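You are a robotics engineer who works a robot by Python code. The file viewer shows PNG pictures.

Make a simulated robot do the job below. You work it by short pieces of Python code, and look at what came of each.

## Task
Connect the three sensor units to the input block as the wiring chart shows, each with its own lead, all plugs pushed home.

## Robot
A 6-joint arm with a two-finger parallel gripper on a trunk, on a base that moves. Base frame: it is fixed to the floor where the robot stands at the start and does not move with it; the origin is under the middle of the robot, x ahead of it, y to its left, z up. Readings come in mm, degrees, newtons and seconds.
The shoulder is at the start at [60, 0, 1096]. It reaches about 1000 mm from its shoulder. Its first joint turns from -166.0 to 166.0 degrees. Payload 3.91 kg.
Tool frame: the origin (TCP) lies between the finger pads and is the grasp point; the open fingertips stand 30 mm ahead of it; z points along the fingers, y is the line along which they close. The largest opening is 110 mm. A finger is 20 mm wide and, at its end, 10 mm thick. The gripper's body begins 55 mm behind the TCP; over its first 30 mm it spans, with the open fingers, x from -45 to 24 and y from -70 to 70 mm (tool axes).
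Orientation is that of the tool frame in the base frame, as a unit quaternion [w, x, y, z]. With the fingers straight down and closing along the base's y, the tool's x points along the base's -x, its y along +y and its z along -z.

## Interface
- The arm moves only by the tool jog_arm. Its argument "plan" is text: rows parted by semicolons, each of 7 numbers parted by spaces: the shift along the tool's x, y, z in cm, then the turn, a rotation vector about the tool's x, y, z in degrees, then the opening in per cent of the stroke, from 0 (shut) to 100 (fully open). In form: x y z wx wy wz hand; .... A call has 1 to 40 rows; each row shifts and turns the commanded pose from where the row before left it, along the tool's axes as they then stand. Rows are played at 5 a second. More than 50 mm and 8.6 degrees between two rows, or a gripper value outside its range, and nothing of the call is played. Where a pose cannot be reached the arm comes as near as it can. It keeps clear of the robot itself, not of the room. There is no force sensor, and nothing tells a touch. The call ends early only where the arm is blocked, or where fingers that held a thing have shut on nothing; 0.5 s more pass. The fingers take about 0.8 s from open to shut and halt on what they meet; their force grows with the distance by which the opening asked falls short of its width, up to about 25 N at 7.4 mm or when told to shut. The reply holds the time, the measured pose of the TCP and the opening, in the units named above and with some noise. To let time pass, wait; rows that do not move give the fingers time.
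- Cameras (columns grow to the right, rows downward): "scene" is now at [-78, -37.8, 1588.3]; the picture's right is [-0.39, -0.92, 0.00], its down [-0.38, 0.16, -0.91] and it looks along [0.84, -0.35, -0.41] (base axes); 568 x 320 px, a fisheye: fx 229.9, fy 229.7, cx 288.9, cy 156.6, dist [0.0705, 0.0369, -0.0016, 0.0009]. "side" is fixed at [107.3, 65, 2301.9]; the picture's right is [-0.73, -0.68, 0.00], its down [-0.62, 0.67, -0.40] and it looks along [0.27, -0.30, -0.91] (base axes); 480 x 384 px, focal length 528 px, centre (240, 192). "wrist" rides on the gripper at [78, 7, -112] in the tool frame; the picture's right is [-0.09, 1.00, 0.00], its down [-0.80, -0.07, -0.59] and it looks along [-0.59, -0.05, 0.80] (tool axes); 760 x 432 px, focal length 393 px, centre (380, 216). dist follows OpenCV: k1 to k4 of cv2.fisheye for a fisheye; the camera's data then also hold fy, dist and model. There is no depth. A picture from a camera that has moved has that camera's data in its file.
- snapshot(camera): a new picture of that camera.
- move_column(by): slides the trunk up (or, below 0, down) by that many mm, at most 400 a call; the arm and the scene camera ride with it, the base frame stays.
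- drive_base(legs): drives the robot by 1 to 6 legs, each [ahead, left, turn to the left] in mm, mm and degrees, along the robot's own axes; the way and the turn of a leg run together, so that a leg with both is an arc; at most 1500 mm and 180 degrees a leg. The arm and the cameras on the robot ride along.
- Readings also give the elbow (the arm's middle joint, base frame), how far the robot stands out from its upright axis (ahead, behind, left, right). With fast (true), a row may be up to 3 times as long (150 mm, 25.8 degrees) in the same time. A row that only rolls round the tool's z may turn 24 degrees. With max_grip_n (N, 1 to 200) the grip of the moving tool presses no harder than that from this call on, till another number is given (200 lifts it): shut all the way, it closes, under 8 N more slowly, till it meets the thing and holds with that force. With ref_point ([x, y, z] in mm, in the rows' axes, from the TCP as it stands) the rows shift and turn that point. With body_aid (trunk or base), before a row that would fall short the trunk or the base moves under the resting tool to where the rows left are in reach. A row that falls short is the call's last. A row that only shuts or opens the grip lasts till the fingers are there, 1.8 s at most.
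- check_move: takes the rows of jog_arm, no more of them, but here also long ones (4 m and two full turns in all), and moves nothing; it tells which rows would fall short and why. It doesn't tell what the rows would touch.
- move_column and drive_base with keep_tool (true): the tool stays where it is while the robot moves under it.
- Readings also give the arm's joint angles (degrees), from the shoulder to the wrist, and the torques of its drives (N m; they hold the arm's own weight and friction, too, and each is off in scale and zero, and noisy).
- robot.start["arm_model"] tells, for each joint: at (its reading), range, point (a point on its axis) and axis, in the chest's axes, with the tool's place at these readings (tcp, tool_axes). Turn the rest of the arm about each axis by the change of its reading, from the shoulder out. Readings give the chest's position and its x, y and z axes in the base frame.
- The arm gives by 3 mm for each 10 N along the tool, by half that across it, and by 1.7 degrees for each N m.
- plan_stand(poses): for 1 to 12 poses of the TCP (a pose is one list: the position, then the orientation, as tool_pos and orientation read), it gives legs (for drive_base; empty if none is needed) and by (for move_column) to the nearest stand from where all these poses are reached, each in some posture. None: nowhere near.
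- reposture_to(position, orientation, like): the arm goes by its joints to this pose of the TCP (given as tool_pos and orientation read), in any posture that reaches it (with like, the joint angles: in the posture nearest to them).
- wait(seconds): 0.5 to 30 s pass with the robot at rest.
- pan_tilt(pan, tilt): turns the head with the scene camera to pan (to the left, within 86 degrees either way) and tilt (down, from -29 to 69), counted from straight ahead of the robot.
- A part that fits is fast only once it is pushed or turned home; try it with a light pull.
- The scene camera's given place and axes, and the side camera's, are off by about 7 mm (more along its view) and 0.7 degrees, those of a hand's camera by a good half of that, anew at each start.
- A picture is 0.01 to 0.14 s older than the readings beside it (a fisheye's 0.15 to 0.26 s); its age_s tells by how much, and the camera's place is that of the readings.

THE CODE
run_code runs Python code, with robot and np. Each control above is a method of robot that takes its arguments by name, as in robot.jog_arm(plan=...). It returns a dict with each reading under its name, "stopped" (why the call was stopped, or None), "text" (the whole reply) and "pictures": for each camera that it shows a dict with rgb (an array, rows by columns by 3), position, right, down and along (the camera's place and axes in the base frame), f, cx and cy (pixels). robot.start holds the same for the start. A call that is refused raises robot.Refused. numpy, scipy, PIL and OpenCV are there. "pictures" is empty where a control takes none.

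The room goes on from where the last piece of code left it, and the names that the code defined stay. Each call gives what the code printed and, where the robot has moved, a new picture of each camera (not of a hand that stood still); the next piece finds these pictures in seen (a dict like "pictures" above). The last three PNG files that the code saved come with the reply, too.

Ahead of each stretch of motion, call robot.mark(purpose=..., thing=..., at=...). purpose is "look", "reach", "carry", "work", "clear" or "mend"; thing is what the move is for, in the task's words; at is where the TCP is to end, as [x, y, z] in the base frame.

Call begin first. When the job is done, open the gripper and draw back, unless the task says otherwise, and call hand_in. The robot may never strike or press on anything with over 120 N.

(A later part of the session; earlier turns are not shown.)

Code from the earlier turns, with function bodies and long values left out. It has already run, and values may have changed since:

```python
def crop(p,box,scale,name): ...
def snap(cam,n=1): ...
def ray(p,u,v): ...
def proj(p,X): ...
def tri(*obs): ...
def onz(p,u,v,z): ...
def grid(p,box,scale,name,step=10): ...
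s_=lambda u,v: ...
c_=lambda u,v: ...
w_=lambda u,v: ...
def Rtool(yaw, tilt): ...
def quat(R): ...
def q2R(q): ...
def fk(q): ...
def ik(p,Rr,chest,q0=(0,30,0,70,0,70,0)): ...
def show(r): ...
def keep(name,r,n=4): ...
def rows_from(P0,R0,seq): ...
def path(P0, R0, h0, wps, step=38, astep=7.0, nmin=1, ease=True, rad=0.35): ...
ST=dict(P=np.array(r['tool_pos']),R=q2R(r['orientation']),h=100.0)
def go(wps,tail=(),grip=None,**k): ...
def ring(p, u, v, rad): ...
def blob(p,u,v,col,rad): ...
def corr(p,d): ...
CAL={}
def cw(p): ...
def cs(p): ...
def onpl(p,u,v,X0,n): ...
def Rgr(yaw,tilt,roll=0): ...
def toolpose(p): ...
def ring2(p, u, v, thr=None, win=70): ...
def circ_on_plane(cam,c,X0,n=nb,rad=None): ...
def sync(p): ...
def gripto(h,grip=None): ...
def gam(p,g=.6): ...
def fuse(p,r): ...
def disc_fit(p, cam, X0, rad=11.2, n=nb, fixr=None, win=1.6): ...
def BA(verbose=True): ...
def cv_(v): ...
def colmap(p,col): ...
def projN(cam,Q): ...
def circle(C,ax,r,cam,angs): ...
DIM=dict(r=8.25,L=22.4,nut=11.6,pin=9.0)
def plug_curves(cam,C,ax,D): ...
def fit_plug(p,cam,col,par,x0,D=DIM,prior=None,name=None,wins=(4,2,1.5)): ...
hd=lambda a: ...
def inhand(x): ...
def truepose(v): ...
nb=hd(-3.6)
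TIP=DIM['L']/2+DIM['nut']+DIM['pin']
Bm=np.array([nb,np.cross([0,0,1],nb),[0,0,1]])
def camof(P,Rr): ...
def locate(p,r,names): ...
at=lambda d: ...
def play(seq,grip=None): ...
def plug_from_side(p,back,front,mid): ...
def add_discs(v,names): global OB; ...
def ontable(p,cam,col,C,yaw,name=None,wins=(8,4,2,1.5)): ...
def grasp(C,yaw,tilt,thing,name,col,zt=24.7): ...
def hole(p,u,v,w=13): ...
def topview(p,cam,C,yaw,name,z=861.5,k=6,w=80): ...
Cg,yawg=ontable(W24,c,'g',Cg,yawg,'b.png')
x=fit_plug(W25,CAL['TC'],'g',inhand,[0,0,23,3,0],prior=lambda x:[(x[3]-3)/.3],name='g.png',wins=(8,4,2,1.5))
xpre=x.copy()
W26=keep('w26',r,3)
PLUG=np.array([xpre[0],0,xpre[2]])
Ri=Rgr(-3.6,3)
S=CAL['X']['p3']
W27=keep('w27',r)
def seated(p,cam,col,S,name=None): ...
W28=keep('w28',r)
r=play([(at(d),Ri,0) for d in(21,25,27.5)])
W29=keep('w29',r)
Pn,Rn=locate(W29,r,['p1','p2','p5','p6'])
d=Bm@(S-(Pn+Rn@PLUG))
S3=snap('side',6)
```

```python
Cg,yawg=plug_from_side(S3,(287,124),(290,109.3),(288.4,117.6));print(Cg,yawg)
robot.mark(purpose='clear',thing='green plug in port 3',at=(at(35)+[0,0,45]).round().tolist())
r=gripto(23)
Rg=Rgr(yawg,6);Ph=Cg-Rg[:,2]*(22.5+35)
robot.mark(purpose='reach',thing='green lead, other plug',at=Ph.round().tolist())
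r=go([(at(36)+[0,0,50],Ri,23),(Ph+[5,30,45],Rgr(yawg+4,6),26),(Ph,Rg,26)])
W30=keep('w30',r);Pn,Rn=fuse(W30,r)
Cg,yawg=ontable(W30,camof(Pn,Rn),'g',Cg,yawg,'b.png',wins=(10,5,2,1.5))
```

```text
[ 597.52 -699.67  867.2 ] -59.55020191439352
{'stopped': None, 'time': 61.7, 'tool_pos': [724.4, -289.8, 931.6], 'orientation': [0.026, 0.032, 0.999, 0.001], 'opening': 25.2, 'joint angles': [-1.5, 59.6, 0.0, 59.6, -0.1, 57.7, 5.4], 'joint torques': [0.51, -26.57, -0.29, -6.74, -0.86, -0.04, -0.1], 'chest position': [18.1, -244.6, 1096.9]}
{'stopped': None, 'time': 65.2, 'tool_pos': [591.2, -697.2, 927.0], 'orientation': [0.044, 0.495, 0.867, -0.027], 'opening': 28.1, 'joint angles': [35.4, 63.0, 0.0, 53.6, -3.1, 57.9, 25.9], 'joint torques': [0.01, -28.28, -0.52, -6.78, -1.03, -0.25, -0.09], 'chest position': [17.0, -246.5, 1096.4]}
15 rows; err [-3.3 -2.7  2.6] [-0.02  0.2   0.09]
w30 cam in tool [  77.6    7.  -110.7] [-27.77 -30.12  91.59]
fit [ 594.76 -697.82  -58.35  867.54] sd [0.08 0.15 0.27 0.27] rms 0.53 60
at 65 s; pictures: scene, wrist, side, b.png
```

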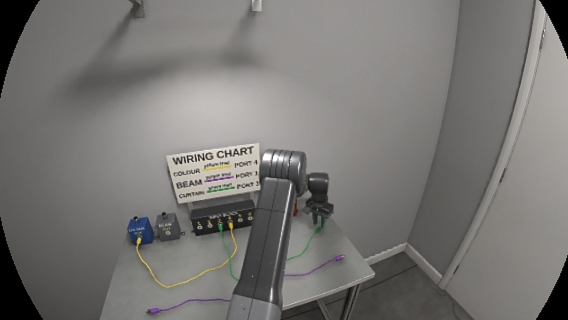

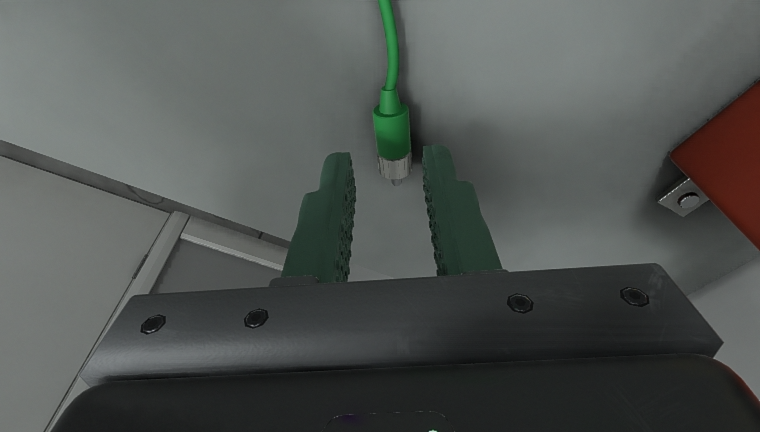

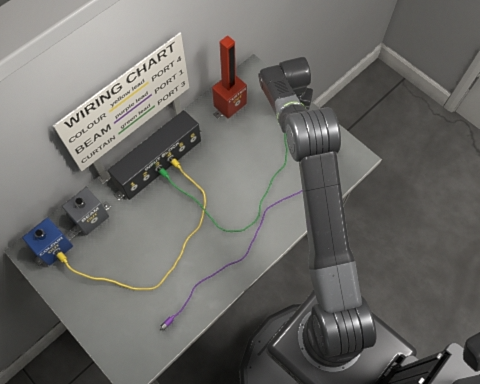

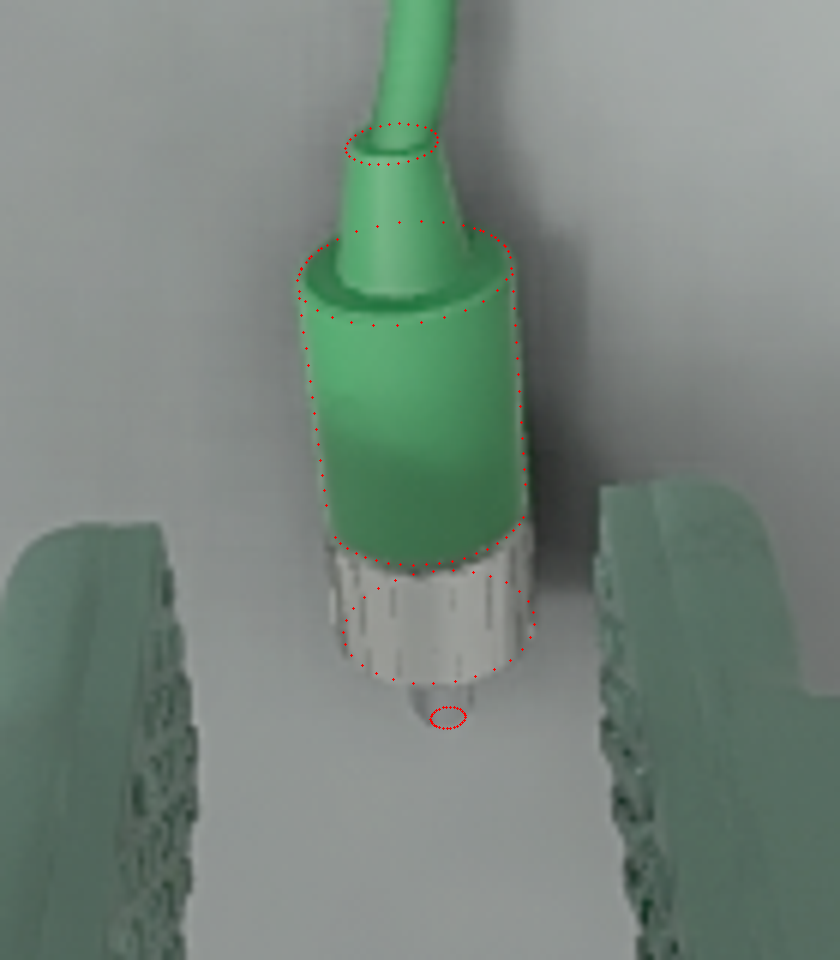

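```python
def descend(C,yaw,tilt,thing,name,col):
    Rg=Rgr(yaw,tilt);Pg=np.r_[C[:2],867]-Rg[:,2]*(21.5+10*np.sin(np.radians(tilt)))
    robot.mark(purpose='reach',thing=thing,at=Pg.round().tolist())
    r=go([(Pg,Rg,ST['h'])],step=11)
    p=keep(name,r);x=fit_plug(p,CAL['TC'],col,inhand,[0,0,23,tilt,0],prior=lambda x:[(x[3]-tilt)/.3],wins=(8,4,2,1.5));print(fuse(p,r)[0]);return r,Rg,x
ST['P'],ST['R']=Pn,Rn
r,Rg,xpre=descend(Cg,yawg,6,'green lead, other plug','w31','g')
assert abs(xpre[0])<3 and abs(xpre[1])<3.5 and xpre[2]<24.3
r=gripto(0);W32=keep('w32',r,3);grid(gam(W32),(330,110,450,280),6,'g.png')
assert 13.5<r['opening']<17
PLUG=np.array([xpre[0],0,xpre[2]]);Ri=Rgr(-3.6,6);S=CAL['X']['curt']+[0,0,1]
robot.mark(purpose='carry',thing='green plug to CURTAIN unit',at=at(TIP+11).round().tolist())
r=go([(ST['P']+[4,4,36],Rgr(yawg+5,6),0),((650,-616,933),Rgr(-7,6),0),(at(TIP+11),Ri,0)],step=22,astep=6)
W33=keep('w33',r);grid(gam(W33),(330,110,450,280),6,'b.png');Pn,Rn=fuse(W33,r);print('socket - plug centre',Bm@(S-(Pn+Rn@PLUG)))
print(disc_fit(W33,camof(Pn,Rn),S))
```

```text
{'stopped': None, 'time': 66.6, 'tool_pos': [596.1, -697.7, 890.8], 'orientation': [0.045, 0.488, 0.871, -0.026], 'opening': 27.9, 'joint angles': [35.1, 66.5, 0.0, 53.0, -3.1, 55.2, 25.2], 'joint torques': [0.13, -24.9, -0.55, -5.34, -0.39, -0.39, -0.12], 'chest position': [17.0, -246.2, 1096.7]}
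5 rows; err [ 2.6 -1.9  1.4] [-0.01  0.09 -0.18]
w31 cam in tool [  77.7    6.7 -110.4] [-27.51 -30.12  91.47]
fit [ 1.94 -1.31 22.01  6.26 -0.34] sd [0.17 0.03 0.27 0.43 0.28] rms 0.78 55
[ 596.04 -697.8   890.18]
{'stopped': None, 'time': 67.4, 'tool_pos': [595.9, -695.4, 889.8], 'orientation': [0.044, 0.487, 0.872, -0.026], 'opening': 15.4, 'joint angles': [35.1, 66.5, 0.0, 52.9, -2.9, 55.3, 25.1], 'joint torques': [0.56, -24.38, -0.97, -5.52, -0.69, -0.19, -0.06], 'chest position': [17.3, -246.0, 1096.6]}
w32 cam in tool [  76.5    6.4 -111.8] [-27.54 -30.09  91.54]
{'stopped': None, 'time': 71.2, 'tool_pos': [693.3, -611.6, 930.4], 'orientation': [0.053, 0.032, 0.998, -0.004], 'opening': 15.4, 'joint angles': [26.4, 66.7, 0.0, 44.1, 2.4, 63.4, -23.4], 'joint torques': [0.09, -28.88, -0.46, -7.59, -0.92, -0.08, -0.06], 'chest position': [17.8, -245.8, 1096.2]}
13 rows; err [1.8 0.2 0.7] [-0.27 -0.07 -0.09]
w33 cam in tool [  79.2    7.4 -109.7] [-27.64 -30.13  91.57]
socket - plug centre [41.58 -0.55  0.33]
(array([ 734.66, -613.22,  907.58]), np.float64(11.195527434431634), np.float64(0.056900269951572824), 73, array([396.39, 247.99]))
at 71 s; pictures: scene, wrist, side, g.png, b.png
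```

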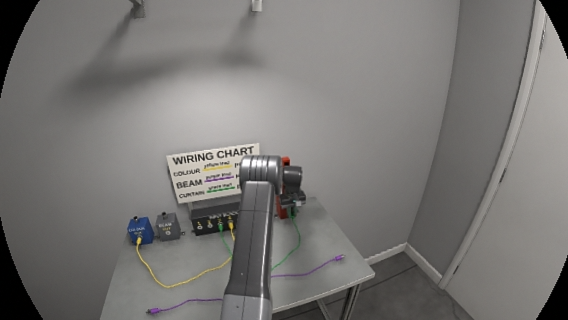

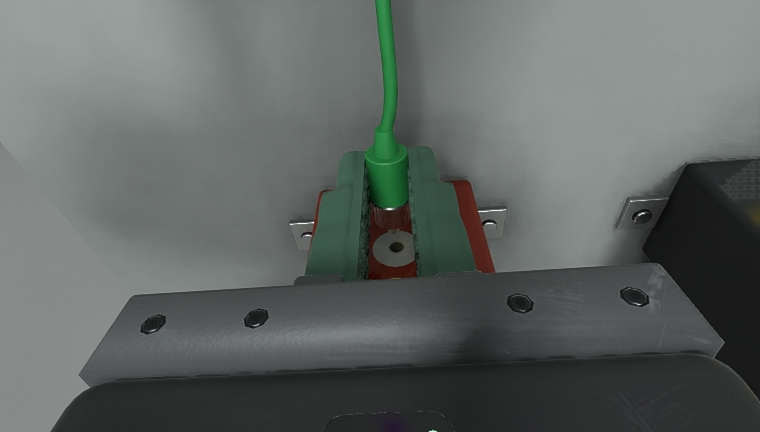

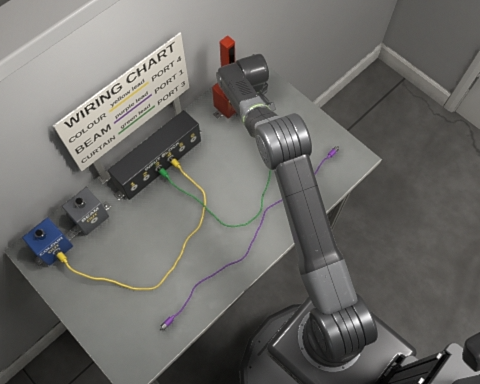

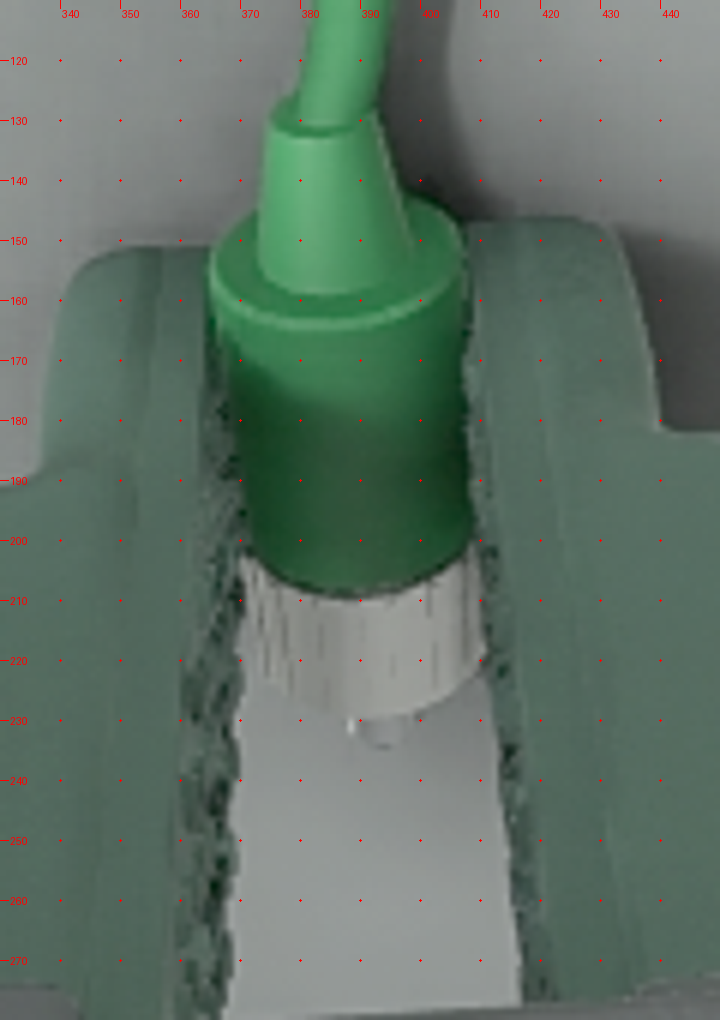

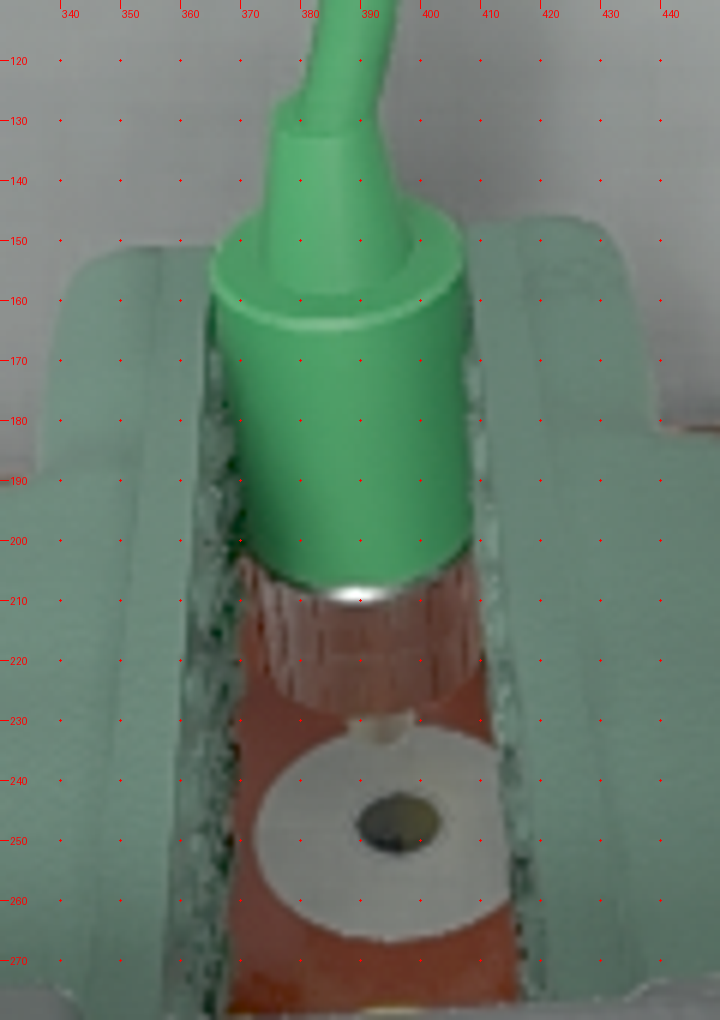

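```python
S=np.array([734.3,-613.2,907.8]);ST['P'],ST['R']=Pn,Rn
robot.mark(purpose='work',thing='green plug into CURTAIN unit',at=at(24).round().tolist())
r=play([(at(d),Ri,0) for d in(38.5,35,31.5,28,25,22,19,16.7)])
W34=keep('w34',r);grid(gam(W34),(330,120,450,270),7,'b.png')
Pn,Rn=fuse(W34,r);d=Bm@(S-(Pn+Rn@PLUG));print('socket - plug centre',d)
```

```text
{'stopped': None, 'time': 72.9, 'tool_pos': [709.2, -611.0, 932.8], 'orientation': [0.041, 0.032, 0.999, 0.004], 'opening': 15.4, 'joint angles': [25.8, 69.9, 0.0, 37.0, 2.4, 69.0, -22.7], 'joint torques': [-4.27, -30.04, -0.68, -13.58, -0.09, -4.74, 0.03], 'chest position': [14.8, -244.2, 1097.3]}
8 rows; err [-8.1  1.1  2.9] [ 0.69  1.28 -0.04]
w34 cam in tool [  78.3    6.4 -108.8] [-27.61 -30.24  91.6 ]
socket - plug centre [25.42 -0.56 -1.56]
at 73 s; pictures: scene, wrist, side, b.png
```

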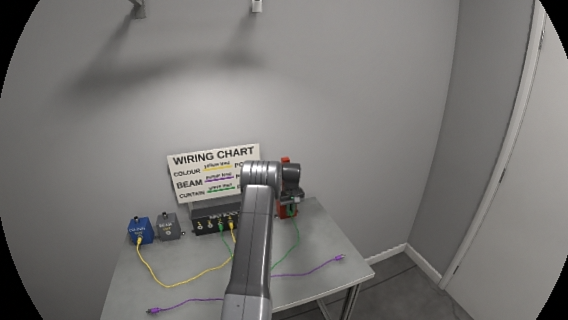

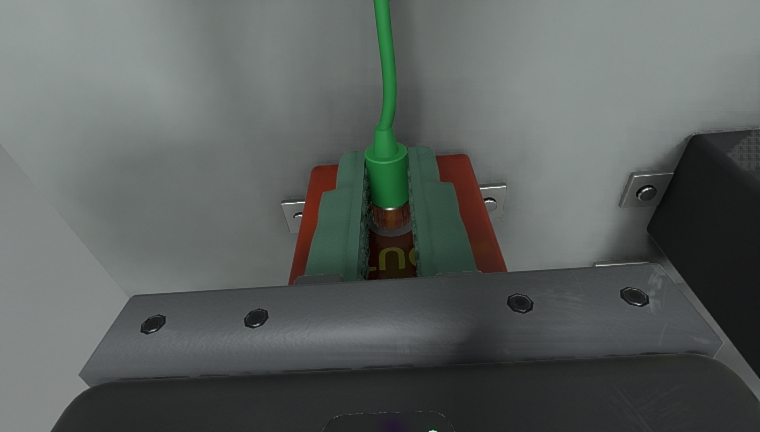

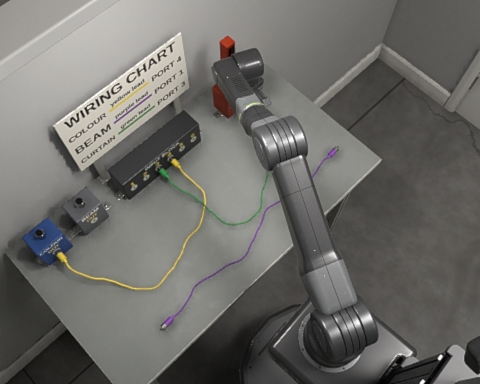

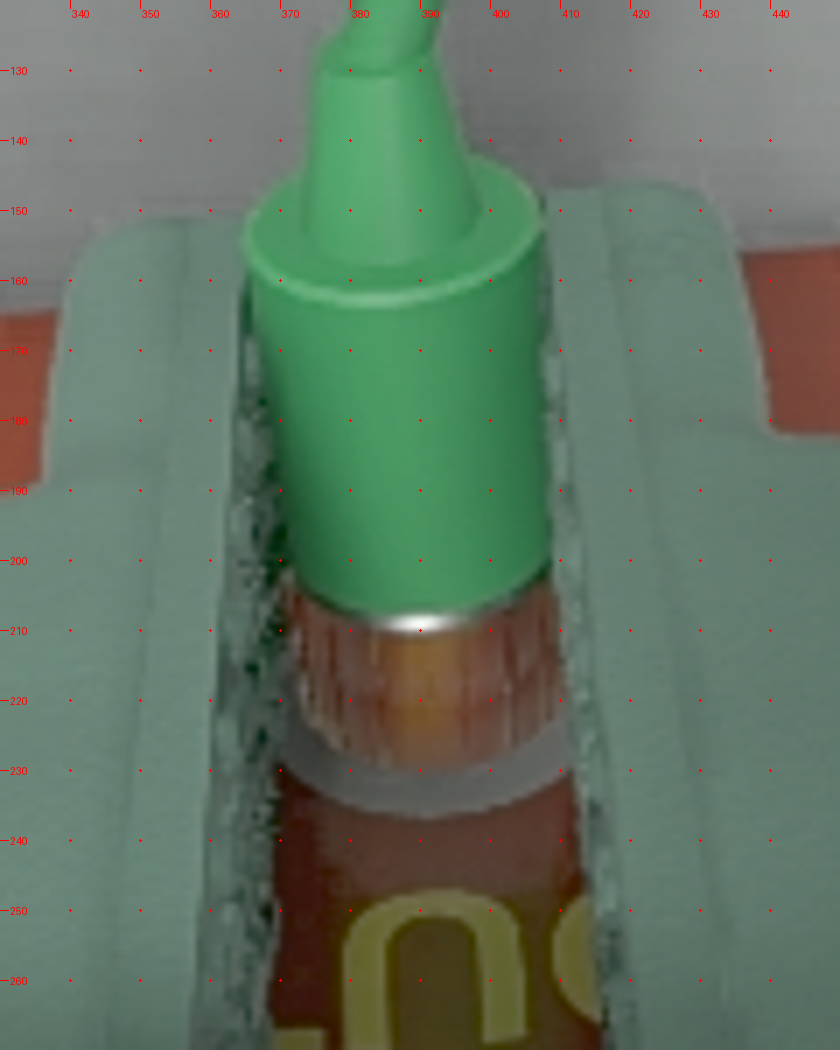

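```python
robot.mark(purpose='work',thing='green plug in CURTAIN unit, light pull',at=at(25).round().tolist())
r=play([(at(d),Ri,0) for d in(21,25,27.8)])
W35=keep('w35',r);grid(gam(W35),(330,120,450,270),7,'b.png')
Pn,Rn=fuse(W35,r);d=Bm@(S-(Pn+Rn@PLUG));print('socket - plug centre',d)
S4=snap('side',6);grid(S4,(140,120,380,350),4,'c.png')
```

```text
{'stopped': None, 'time': 73.7, 'tool_pos': [709.8, -610.7, 930.2], 'orientation': [0.053, 0.033, 0.998, 0.0], 'opening': 15.4, 'joint angles': [26.0, 68.6, 0.0, 39.6, 2.6, 66.3, -22.9], 'joint torques': [1.35, -27.38, -0.94, -6.2, -0.91, 0.55, -0.18], 'chest position': [18.9, -246.0, 1094.6]}
3 rows; err [3.6 0.7 0.3] [ 0.2  -0.09 -0.18]
w35 cam in tool [  78.2    6.5 -112.9] [-27.61 -30.1   91.43]
socket - plug centre [24.5  -0.93 -0.95]
at 74 s; pictures: scene, wrist, side, b.png, c.png
```

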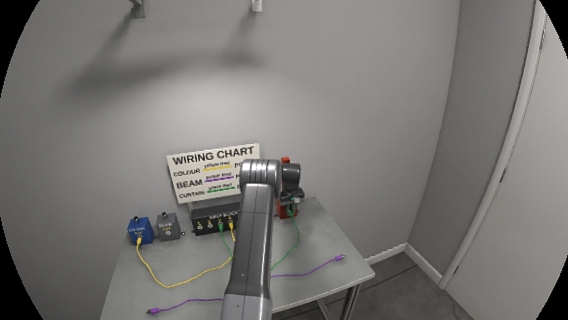

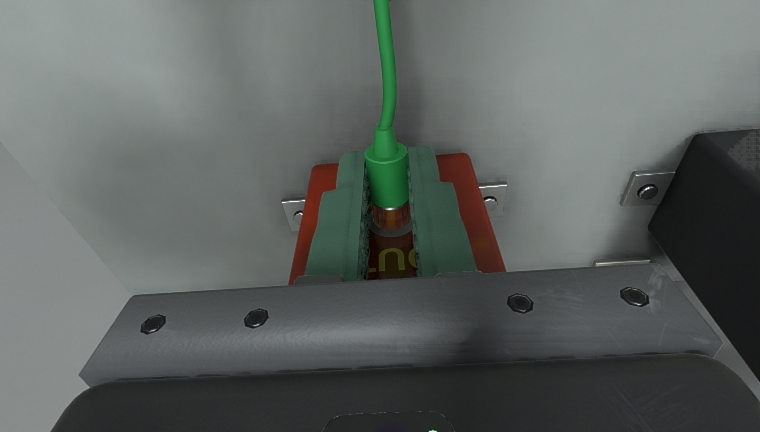

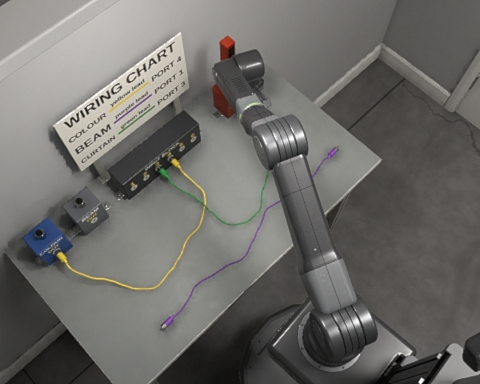

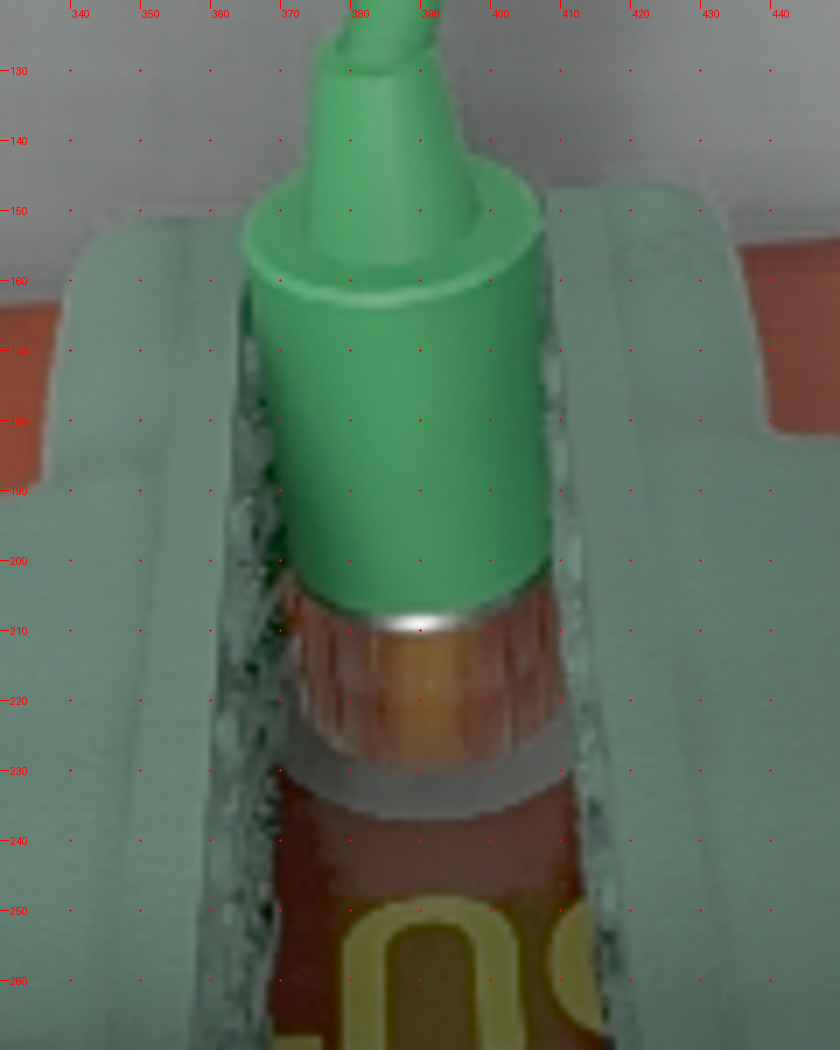

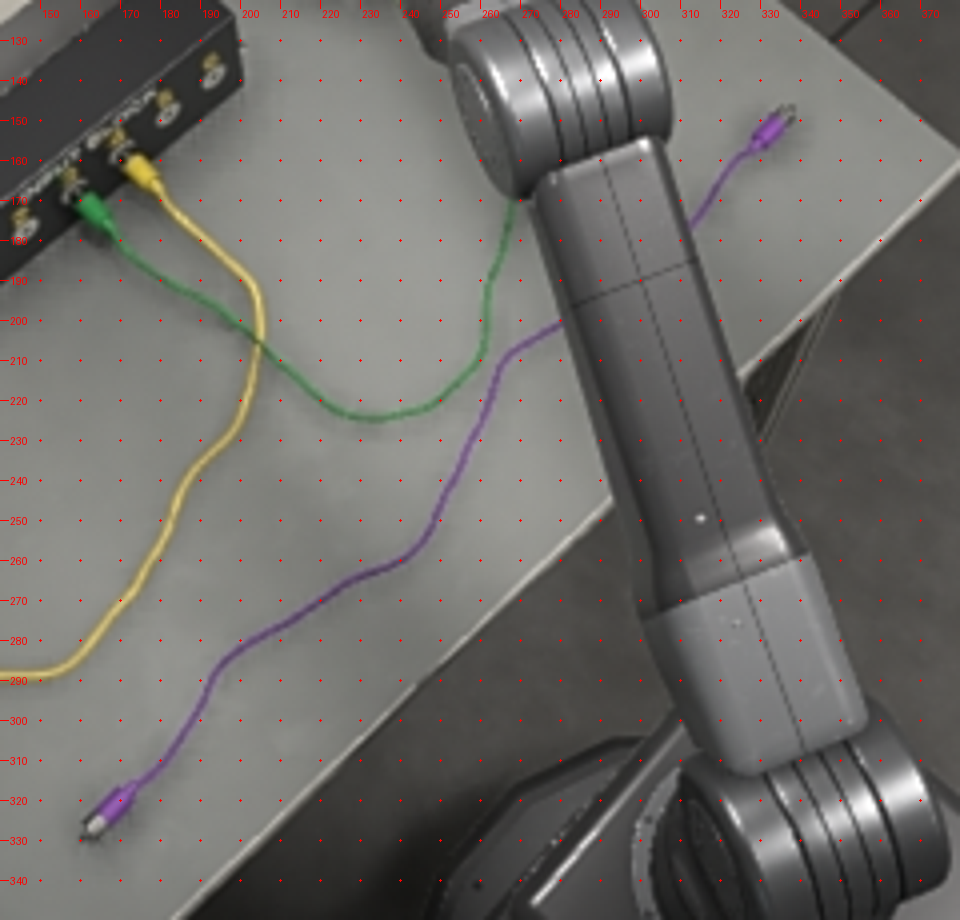

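```python
Cp,yawp=plug_from_side(S3,(327.5,157.3),(338.5,146.8),(332.6,152.8));print(Cp,yawp)
robot.mark(purpose='clear',thing='green plug in CURTAIN unit',at=(at(40)+[0,0,45]).round().tolist())
r=gripto(24)
Rg=Rgr(yawp,3);Ph=Cp-Rg[:,2]*(22.5+35)
robot.mark(purpose='reach',thing='purple lead',at=Ph.round().tolist())
r=go([(at(42)+[0,0,45],Ri,24),(Ph+[25,8,45],Rgr(yawp+6,3),26),(Ph,Rg,26)])
W36=keep('w36',r);Pn,Rn=fuse(W36,r)
Cp,yawp=ontable(W36,camof(Pn,Rn),'p',Cp,yawp,'b.png',wins=(10,5,2,1.5))
```

```text
[ 416.23 -694.98  867.2 ] -92.4769593059712
{'stopped': None, 'time': 74.6, 'tool_pos': [705.8, -612.0, 929.9], 'orientation': [0.053, 0.033, 0.998, 0.001], 'opening': 26.4, 'joint angles': [26.0, 68.3, 0.0, 40.2, 2.7, 65.9, -23.0], 'joint torques': [-0.01, -30.04, -0.47, -7.67, -0.88, -0.04, -0.04], 'chest position': [18.7, -246.0, 1094.6]}
{'stopped': None, 'time': 78.6, 'tool_pos': [417.2, -692.1, 923.5], 'orientation': [0.015, 0.722, 0.692, -0.02], 'opening': 29.6, 'joint angles': [45.5, 52.0, 0.0, 78.8, -3.2, 47.4, 49.3], 'joint torques': [0.83, -23.05, -0.76, -5.31, -0.76, -0.16, -0.15], 'chest position': [16.9, -247.6, 1095.0]}
17 rows; err [ 0.8 -0.1 -1.1] [0.17 0.34 0.04]
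w36 cam in tool [  78.2    6.  -111. ] [-27.62 -30.13  91.52]
fit [ 415.38 -692.86  -90.76  866.5 ] sd [0.04 0.19 0.31 0.33] rms 0.78 60
at 79 s; pictures: scene, wrist, side, b.png
```

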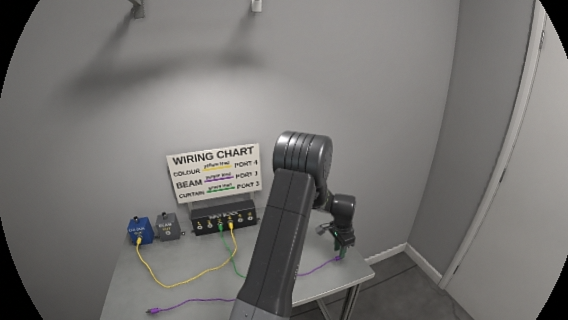

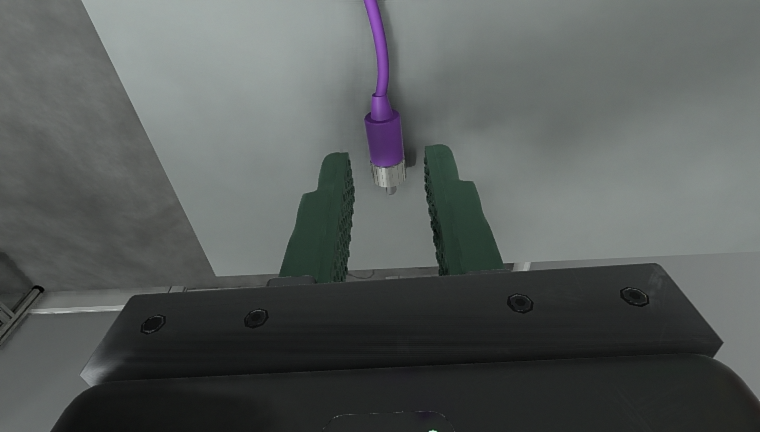

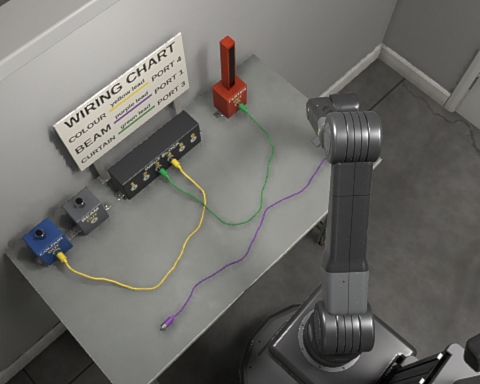

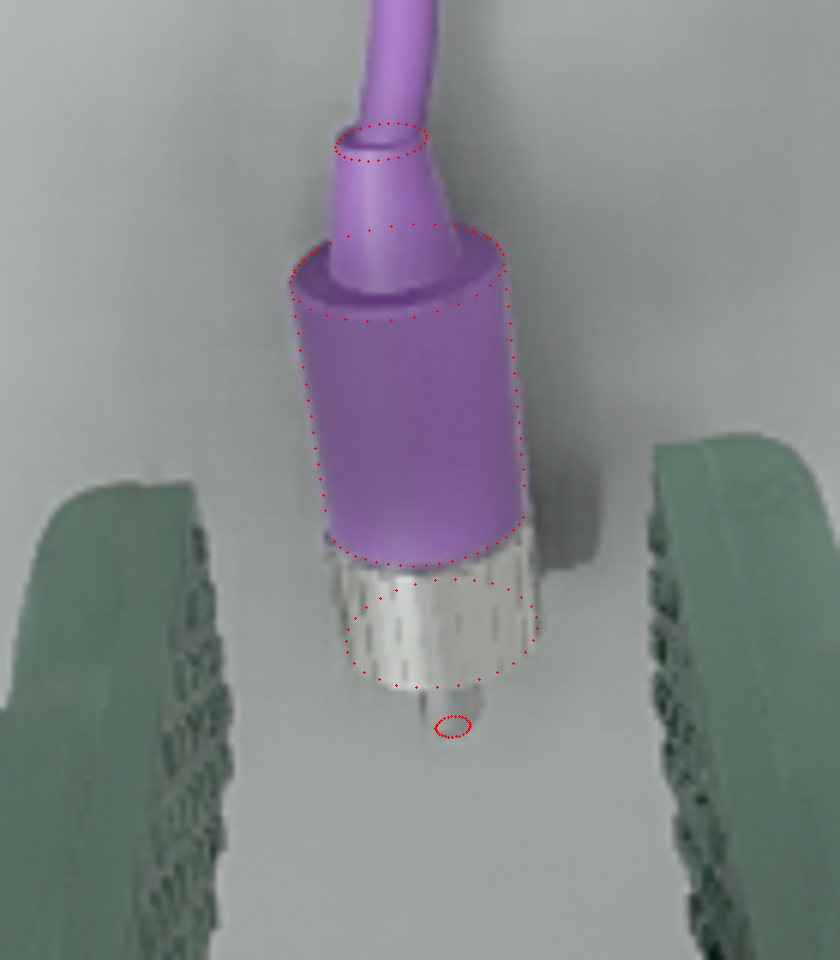

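```python
ST['P'],ST['R']=Pn,Rn
r,Rg,xpre=descend(Cp,yawp,3,'purple lead','w37','p')
assert abs(xpre[0])<3 and abs(xpre[1])<3.5 and xpre[2]<24.5
r=gripto(0);W38=keep('w38',r,3);grid(gam(W38),(330,110,450,280),6,'g.png')
assert 13.5<r['opening']<17
PLUG=np.array([xpre[0],0,xpre[2]]);Ri=Rgr(-3.6,3);S=CAL['X']['p1']+[0,0,.8]
robot.mark(purpose='carry',thing='purple plug to port 1',at=[630,-360,1040])
r=go([(ST['P']+[6,4,50],Rgr(yawp+5,3),0),((560,-590,1020),Rgr(-42,3),0),((630,-360,1040),Rgr(-10,3),0)],step=28,astep=6)
```

```text
{'stopped': None, 'time': 79.8, 'tool_pos': [414.2, -693.2, 890.3], 'orientation': [0.017, 0.712, 0.701, -0.017], 'opening': 29.6, 'joint angles': [45.7, 55.3, 0.0, 79.3, -3.0, 43.4, 47.6], 'joint torques': [0.47, -23.71, -0.97, -5.27, -0.68, -0.14, -0.11], 'chest position': [17.0, -247.7, 1095.0]}
5 rows; err [-1.2 -1.5  1.3] [ 0.24 -0.02 -0.13]
w37 cam in tool [  77.5    7.  -109.9] [-27.59 -30.29  91.43]
fit [ 0.08 -0.04 23.33  3.04  0.  ] sd [0.2  0.04 0.3  0.3  0.41] rms 0.95 44
[ 414.17 -693.45  889.54]
{'stopped': None, 'time': 80.6, 'tool_pos': [414.5, -693.0, 890.3], 'orientation': [0.017, 0.712, 0.701, -0.018], 'opening': 14.8, 'joint angles': [45.7, 55.3, 0.0, 79.2, -3.0, 43.5, 47.6], 'joint torques': [0.07, -23.67, -0.46, -4.87, -0.66, -0.09, -0.1], 'chest position': [17.0, -247.7, 1095.0]}
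w38 cam in tool [  77.4    6.9 -110. ] [-27.53 -30.17  91.48]
{'stopped': None, 'time': 85.2, 'tool_pos': [631.0, -358.6, 1043.2], 'orientation': [0.025, 0.088, 0.996, -0.001], 'opening': 14.8, 'joint angles': [5.3, 41.7, 0.0, 74.2, -0.3, 61.1, 5.2], 'joint torques': [0.93, -21.92, -0.49, -6.93, -0.75, -0.12, -0.15], 'chest position': [16.8, -244.1, 1095.6]}
20 rows; err [1.  1.4 3.2] [ 0.16  0.11 -0.09]
at 85 s; pictures: scene, wrist, side, g.png
```

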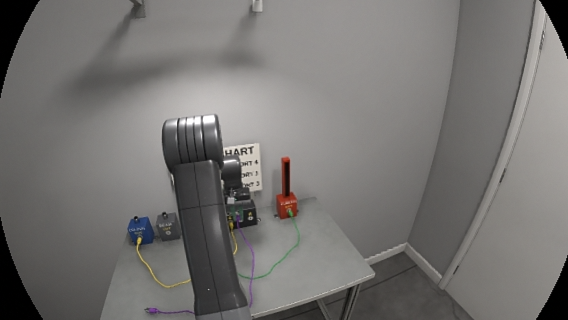

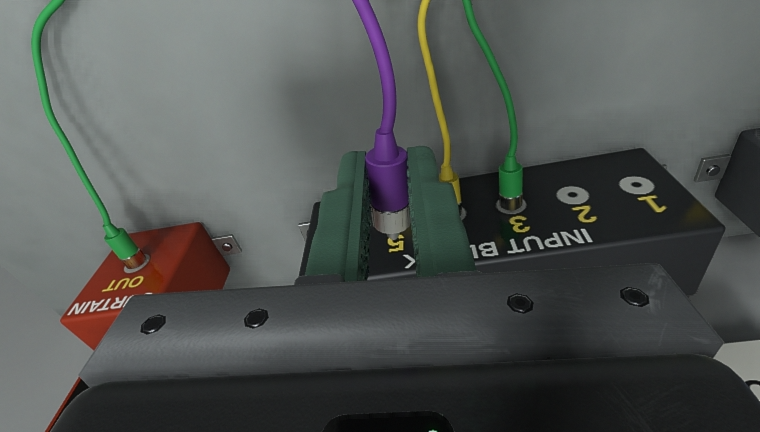

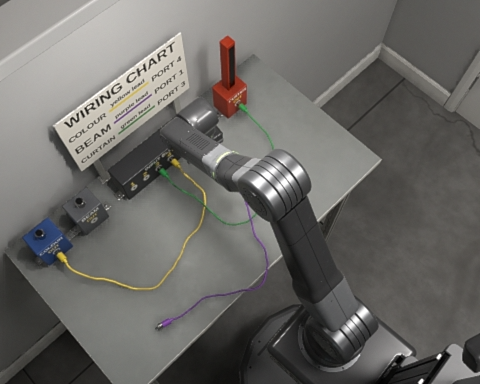

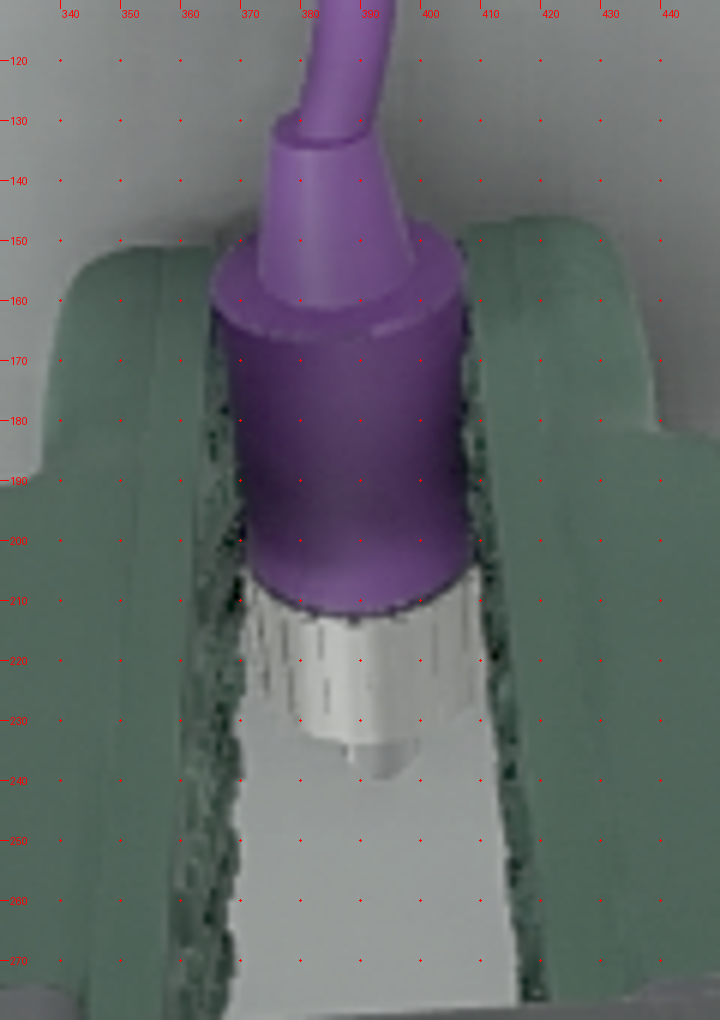

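```python
W39=keep('w39',r);ST['P'],ST['R']=fuse(W39,r)
robot.mark(purpose='carry',thing='purple plug to port 1',at=at(TIP+11).round().tolist())
r=go([((682,-250,1025),Rgr(-5,3),0),((698,-194,942),Ri,0),(at(TIP+11),Ri,0)],step=24,astep=6)
W40=keep('w40',r);grid(gam(W40),(330,110,450,280),6,'b.png')
Pn,Rn=locate(W40,r,['p1','p2']);print('socket - plug centre',Bm@(S-(Pn+Rn@PLUG)))
x=fit_plug(W40,CAL['TC'],'p',inhand,xpre,prior=lambda x:[(x[3]-3)/1])
```

```text
w39 cam in tool [  77.6    5.7 -109.3] [-27.52 -30.26  91.46]
{'stopped': None, 'time': 88.9, 'tool_pos': [716.8, -194.7, 930.2], 'orientation': [0.027, 0.03, 0.999, -0.002], 'opening': 14.8, 'joint angles': [-10.2, 58.7, 0.0, 61.9, -1.0, 56.3, 14.4], 'joint torques': [0.46, -26.1, -0.66, -7.06, -0.81, -0.1, -0.1], 'chest position': [17.9, -243.7, 1095.7]}
12 rows; err [-0.1 -0.  -0.6] [-0.14 -0.09  0.16]
w40 cam in tool [  76.8    6.4 -111.2] [-27.55 -30.14  91.39]
p1 [ 760.69 -198.64  907.44] 11.04 0.07 90
p2 [ 757.86 -244.37  907.41] 11.12 0.06 65
shift [-0.72  1.24  0.06 -0.    0.    0.01] cost 1.8
socket - plug centre [43.22 -0.89  0.66]
fit [-0.21 -0.2  23.46  0.49 -0.43] sd [0.22 0.05 0.36 1.95 0.44] rms 1.81 53
at 89 s; pictures: scene, wrist, side, b.png
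```

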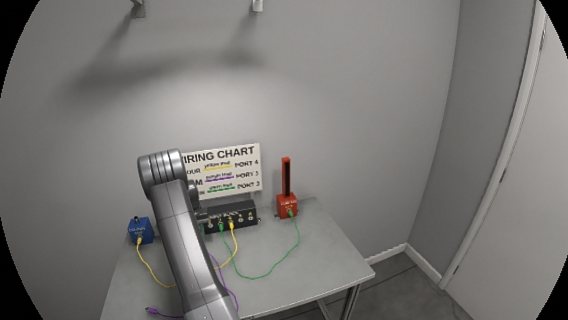

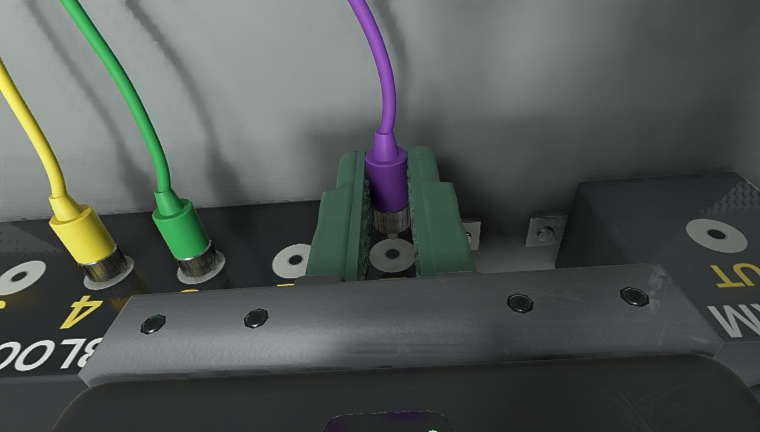

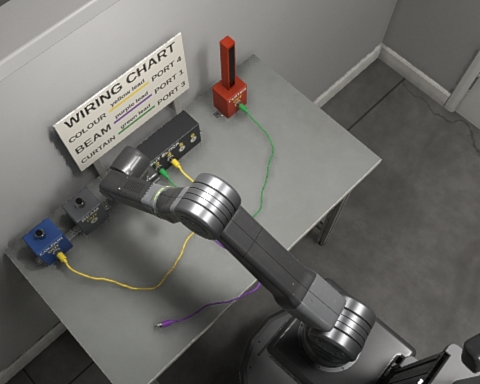

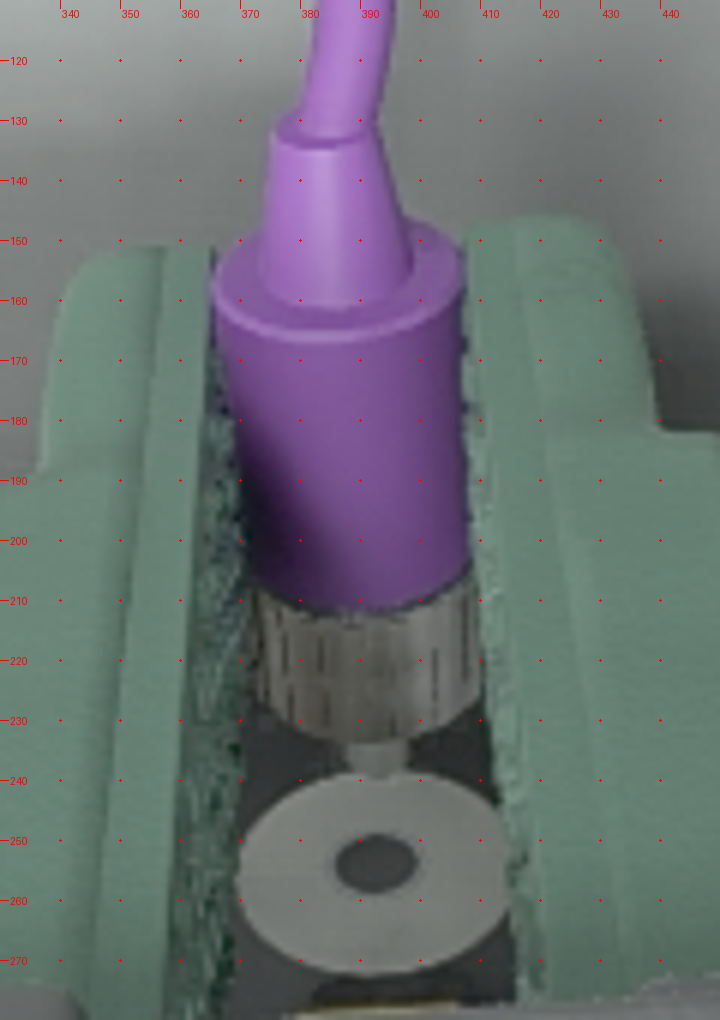

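```python
PLUG=np.array([0.3,0,22.9]);ST['P'],ST['R']=Pn,Rn
robot.mark(purpose='work',thing='purple plug into port 1',at=at(24).round().tolist())
r=play([(at(d),Ri,0) for d in(40,36,32,28.5,25,22,19,16.7)])
W41=keep('w41',r);grid(gam(W41),(330,120,450,270),7,'b.png')
Pn,Rn=locate(W41,r,['p2','p5']);d=Bm@(S-(Pn+Rn@PLUG));print('socket - plug centre',d)
grid(gam(W41,.8),(0,140,240,280),6,'a.png')
```

```text
{'stopped': None, 'time': 90.9, 'tool_pos': [735.5, -197.2, 932.2], 'orientation': [0.018, 0.032, 0.999, -0.001], 'opening': 14.8, 'joint angles': [-9.5, 61.5, 0.0, 55.8, -0.5, 60.7, 13.7], 'joint torques': [3.42, -28.07, -0.68, -12.42, -2.38, -3.92, -0.07], 'chest position': [15.5, -244.0, 1096.1]}
8 rows; err [-7.7 -0.9  1.8] [ 0.01  0.94 -0.07]
w41 cam in tool [  78.     7.4 -109.9] [-27.66 -30.13  91.5 ]
p2 [ 757.85 -244.56  906.51] 11.21 0.04 90
p5 [ 749.25 -383.06  906.65] 11.36 0.05 42
shift [ 0.32  0.88 -0.13  0.03 -0.   -0.02] cost 0.8
socket - plug centre [24.51  0.11 -0.88]
at 91 s; pictures: scene, wrist, side, b.png, a.png
```

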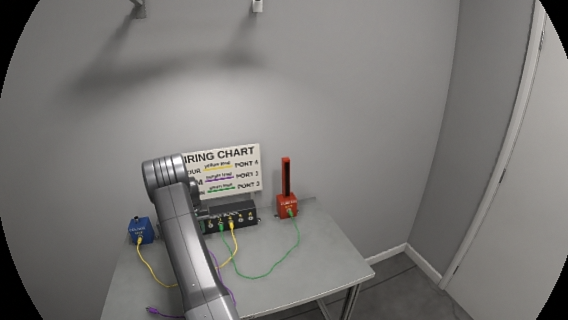

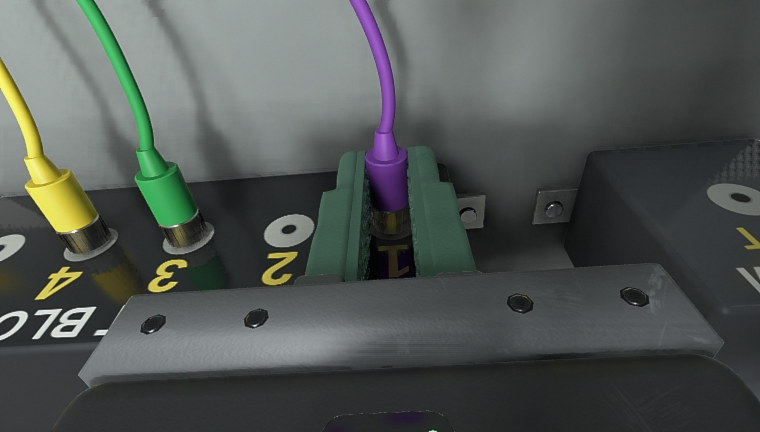

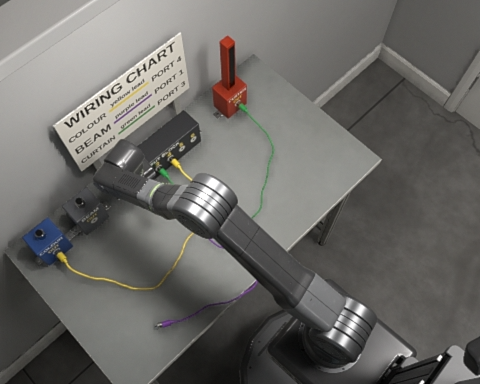

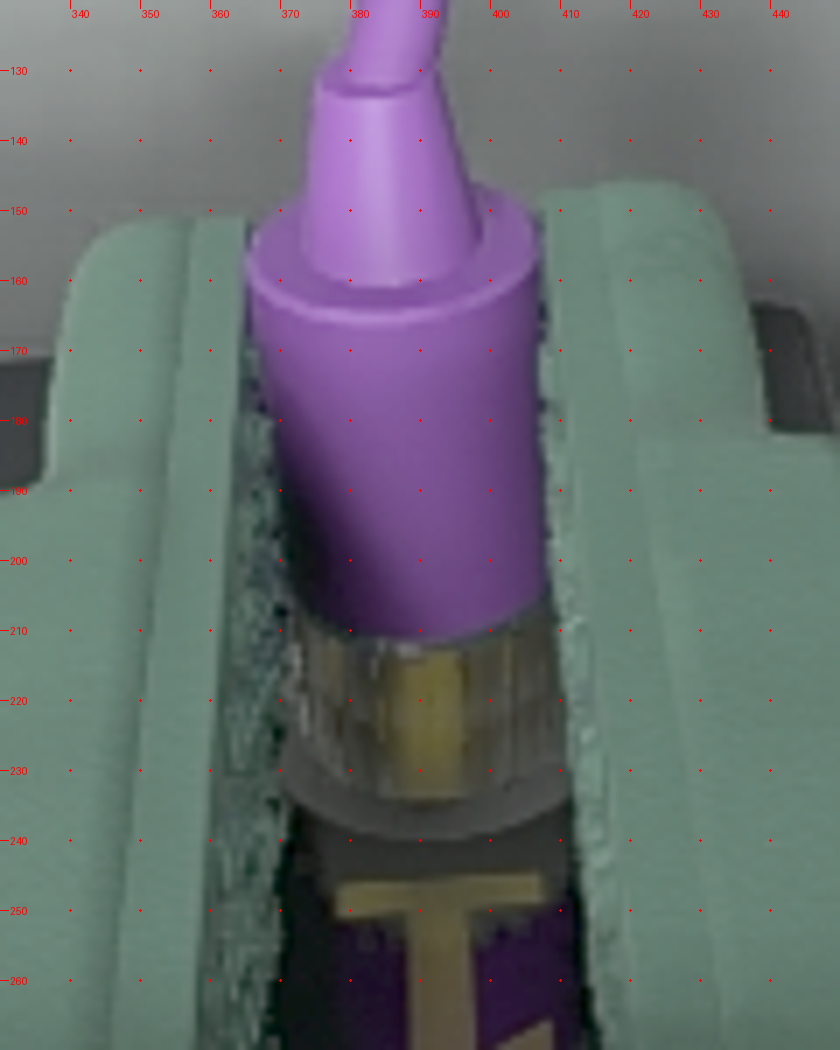

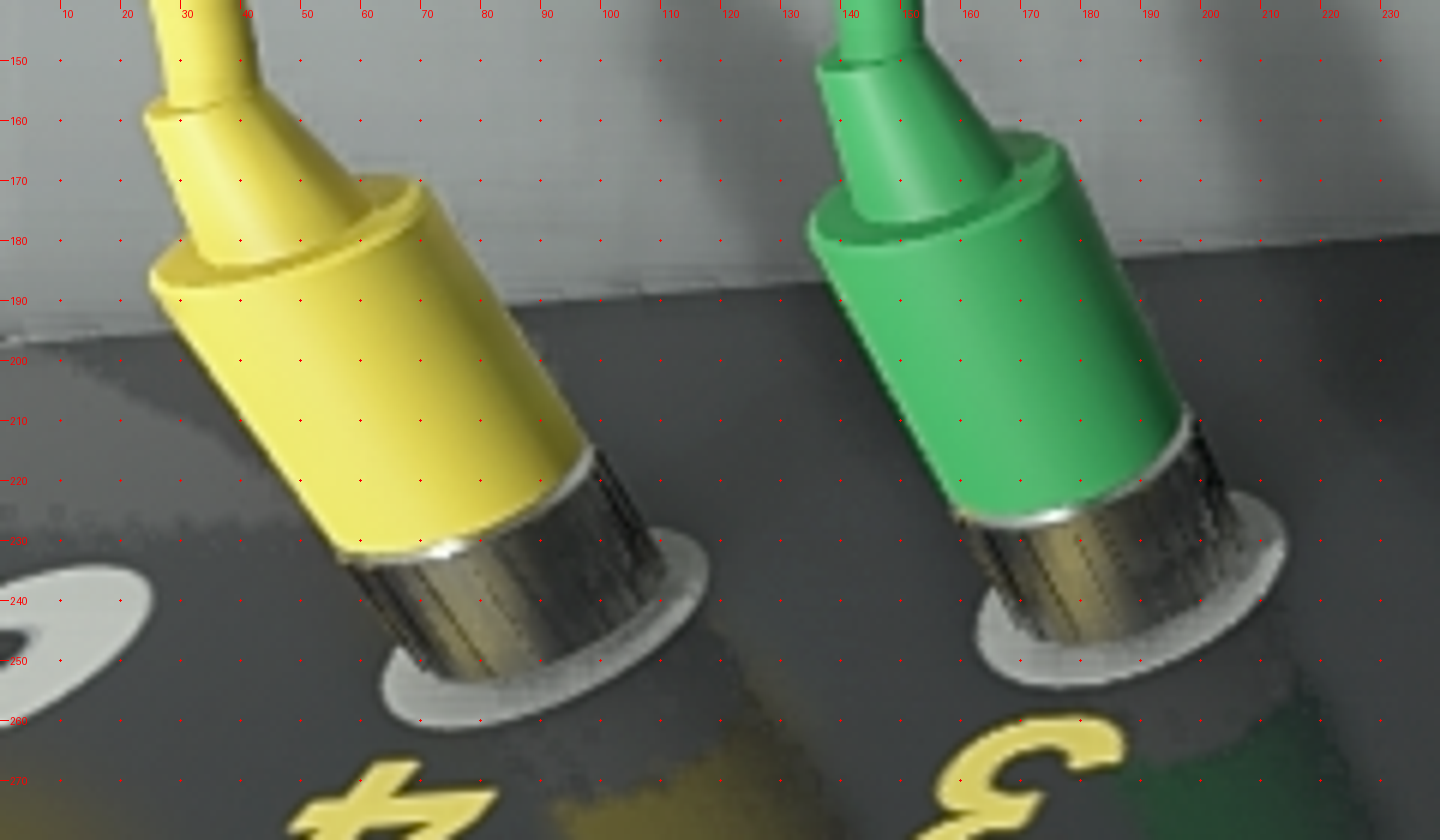

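```python
robot.mark(purpose='work',thing='purple plug in port 1, light pull',at=at(25).round().tolist())
r=play([(at(d),Ri,0) for d in(21,25,27.6)])
W42=keep('w42',r);grid(gam(W42),(330,120,450,270),7,'b.png')
Pn,Rn=locate(W42,r,['p2','p5']);d=Bm@(S-(Pn+Rn@PLUG));print('socket - plug centre',d)
S5=snap('side',6);grid(S5,(130,260,270,360),8,'c.png')
```

```text
{'stopped': None, 'time': 91.7, 'tool_pos': [735.0, -197.0, 930.3], 'orientation': [0.03, 0.031, 0.999, 0.0], 'opening': 14.8, 'joint angles': [-9.6, 60.4, 0.0, 58.0, -0.7, 58.1, 13.7], 'joint torques': [2.1, -25.4, -0.54, -4.28, -1.16, 1.05, 0.0], 'chest position': [19.2, -245.3, 1095.8]}
3 rows; err [ 2.7 -1.4 -0.1] [ 0.08 -0.44  0.05]
w42 cam in tool [  78.1    7.6 -112. ] [-27.63 -30.04  91.47]
p2 [ 757.88 -244.1   906.34] 11.2 0.02 90
p5 [ 749.26 -382.82  906.55] 11.24 0.05 38
shift [ 0.49  0.33 -0.16  0.04 -0.   -0.02] cost 0.5
socket - plug centre [24.45  0.27  0.05]
at 92 s; pictures: scene, wrist, side, b.png, c.png
```

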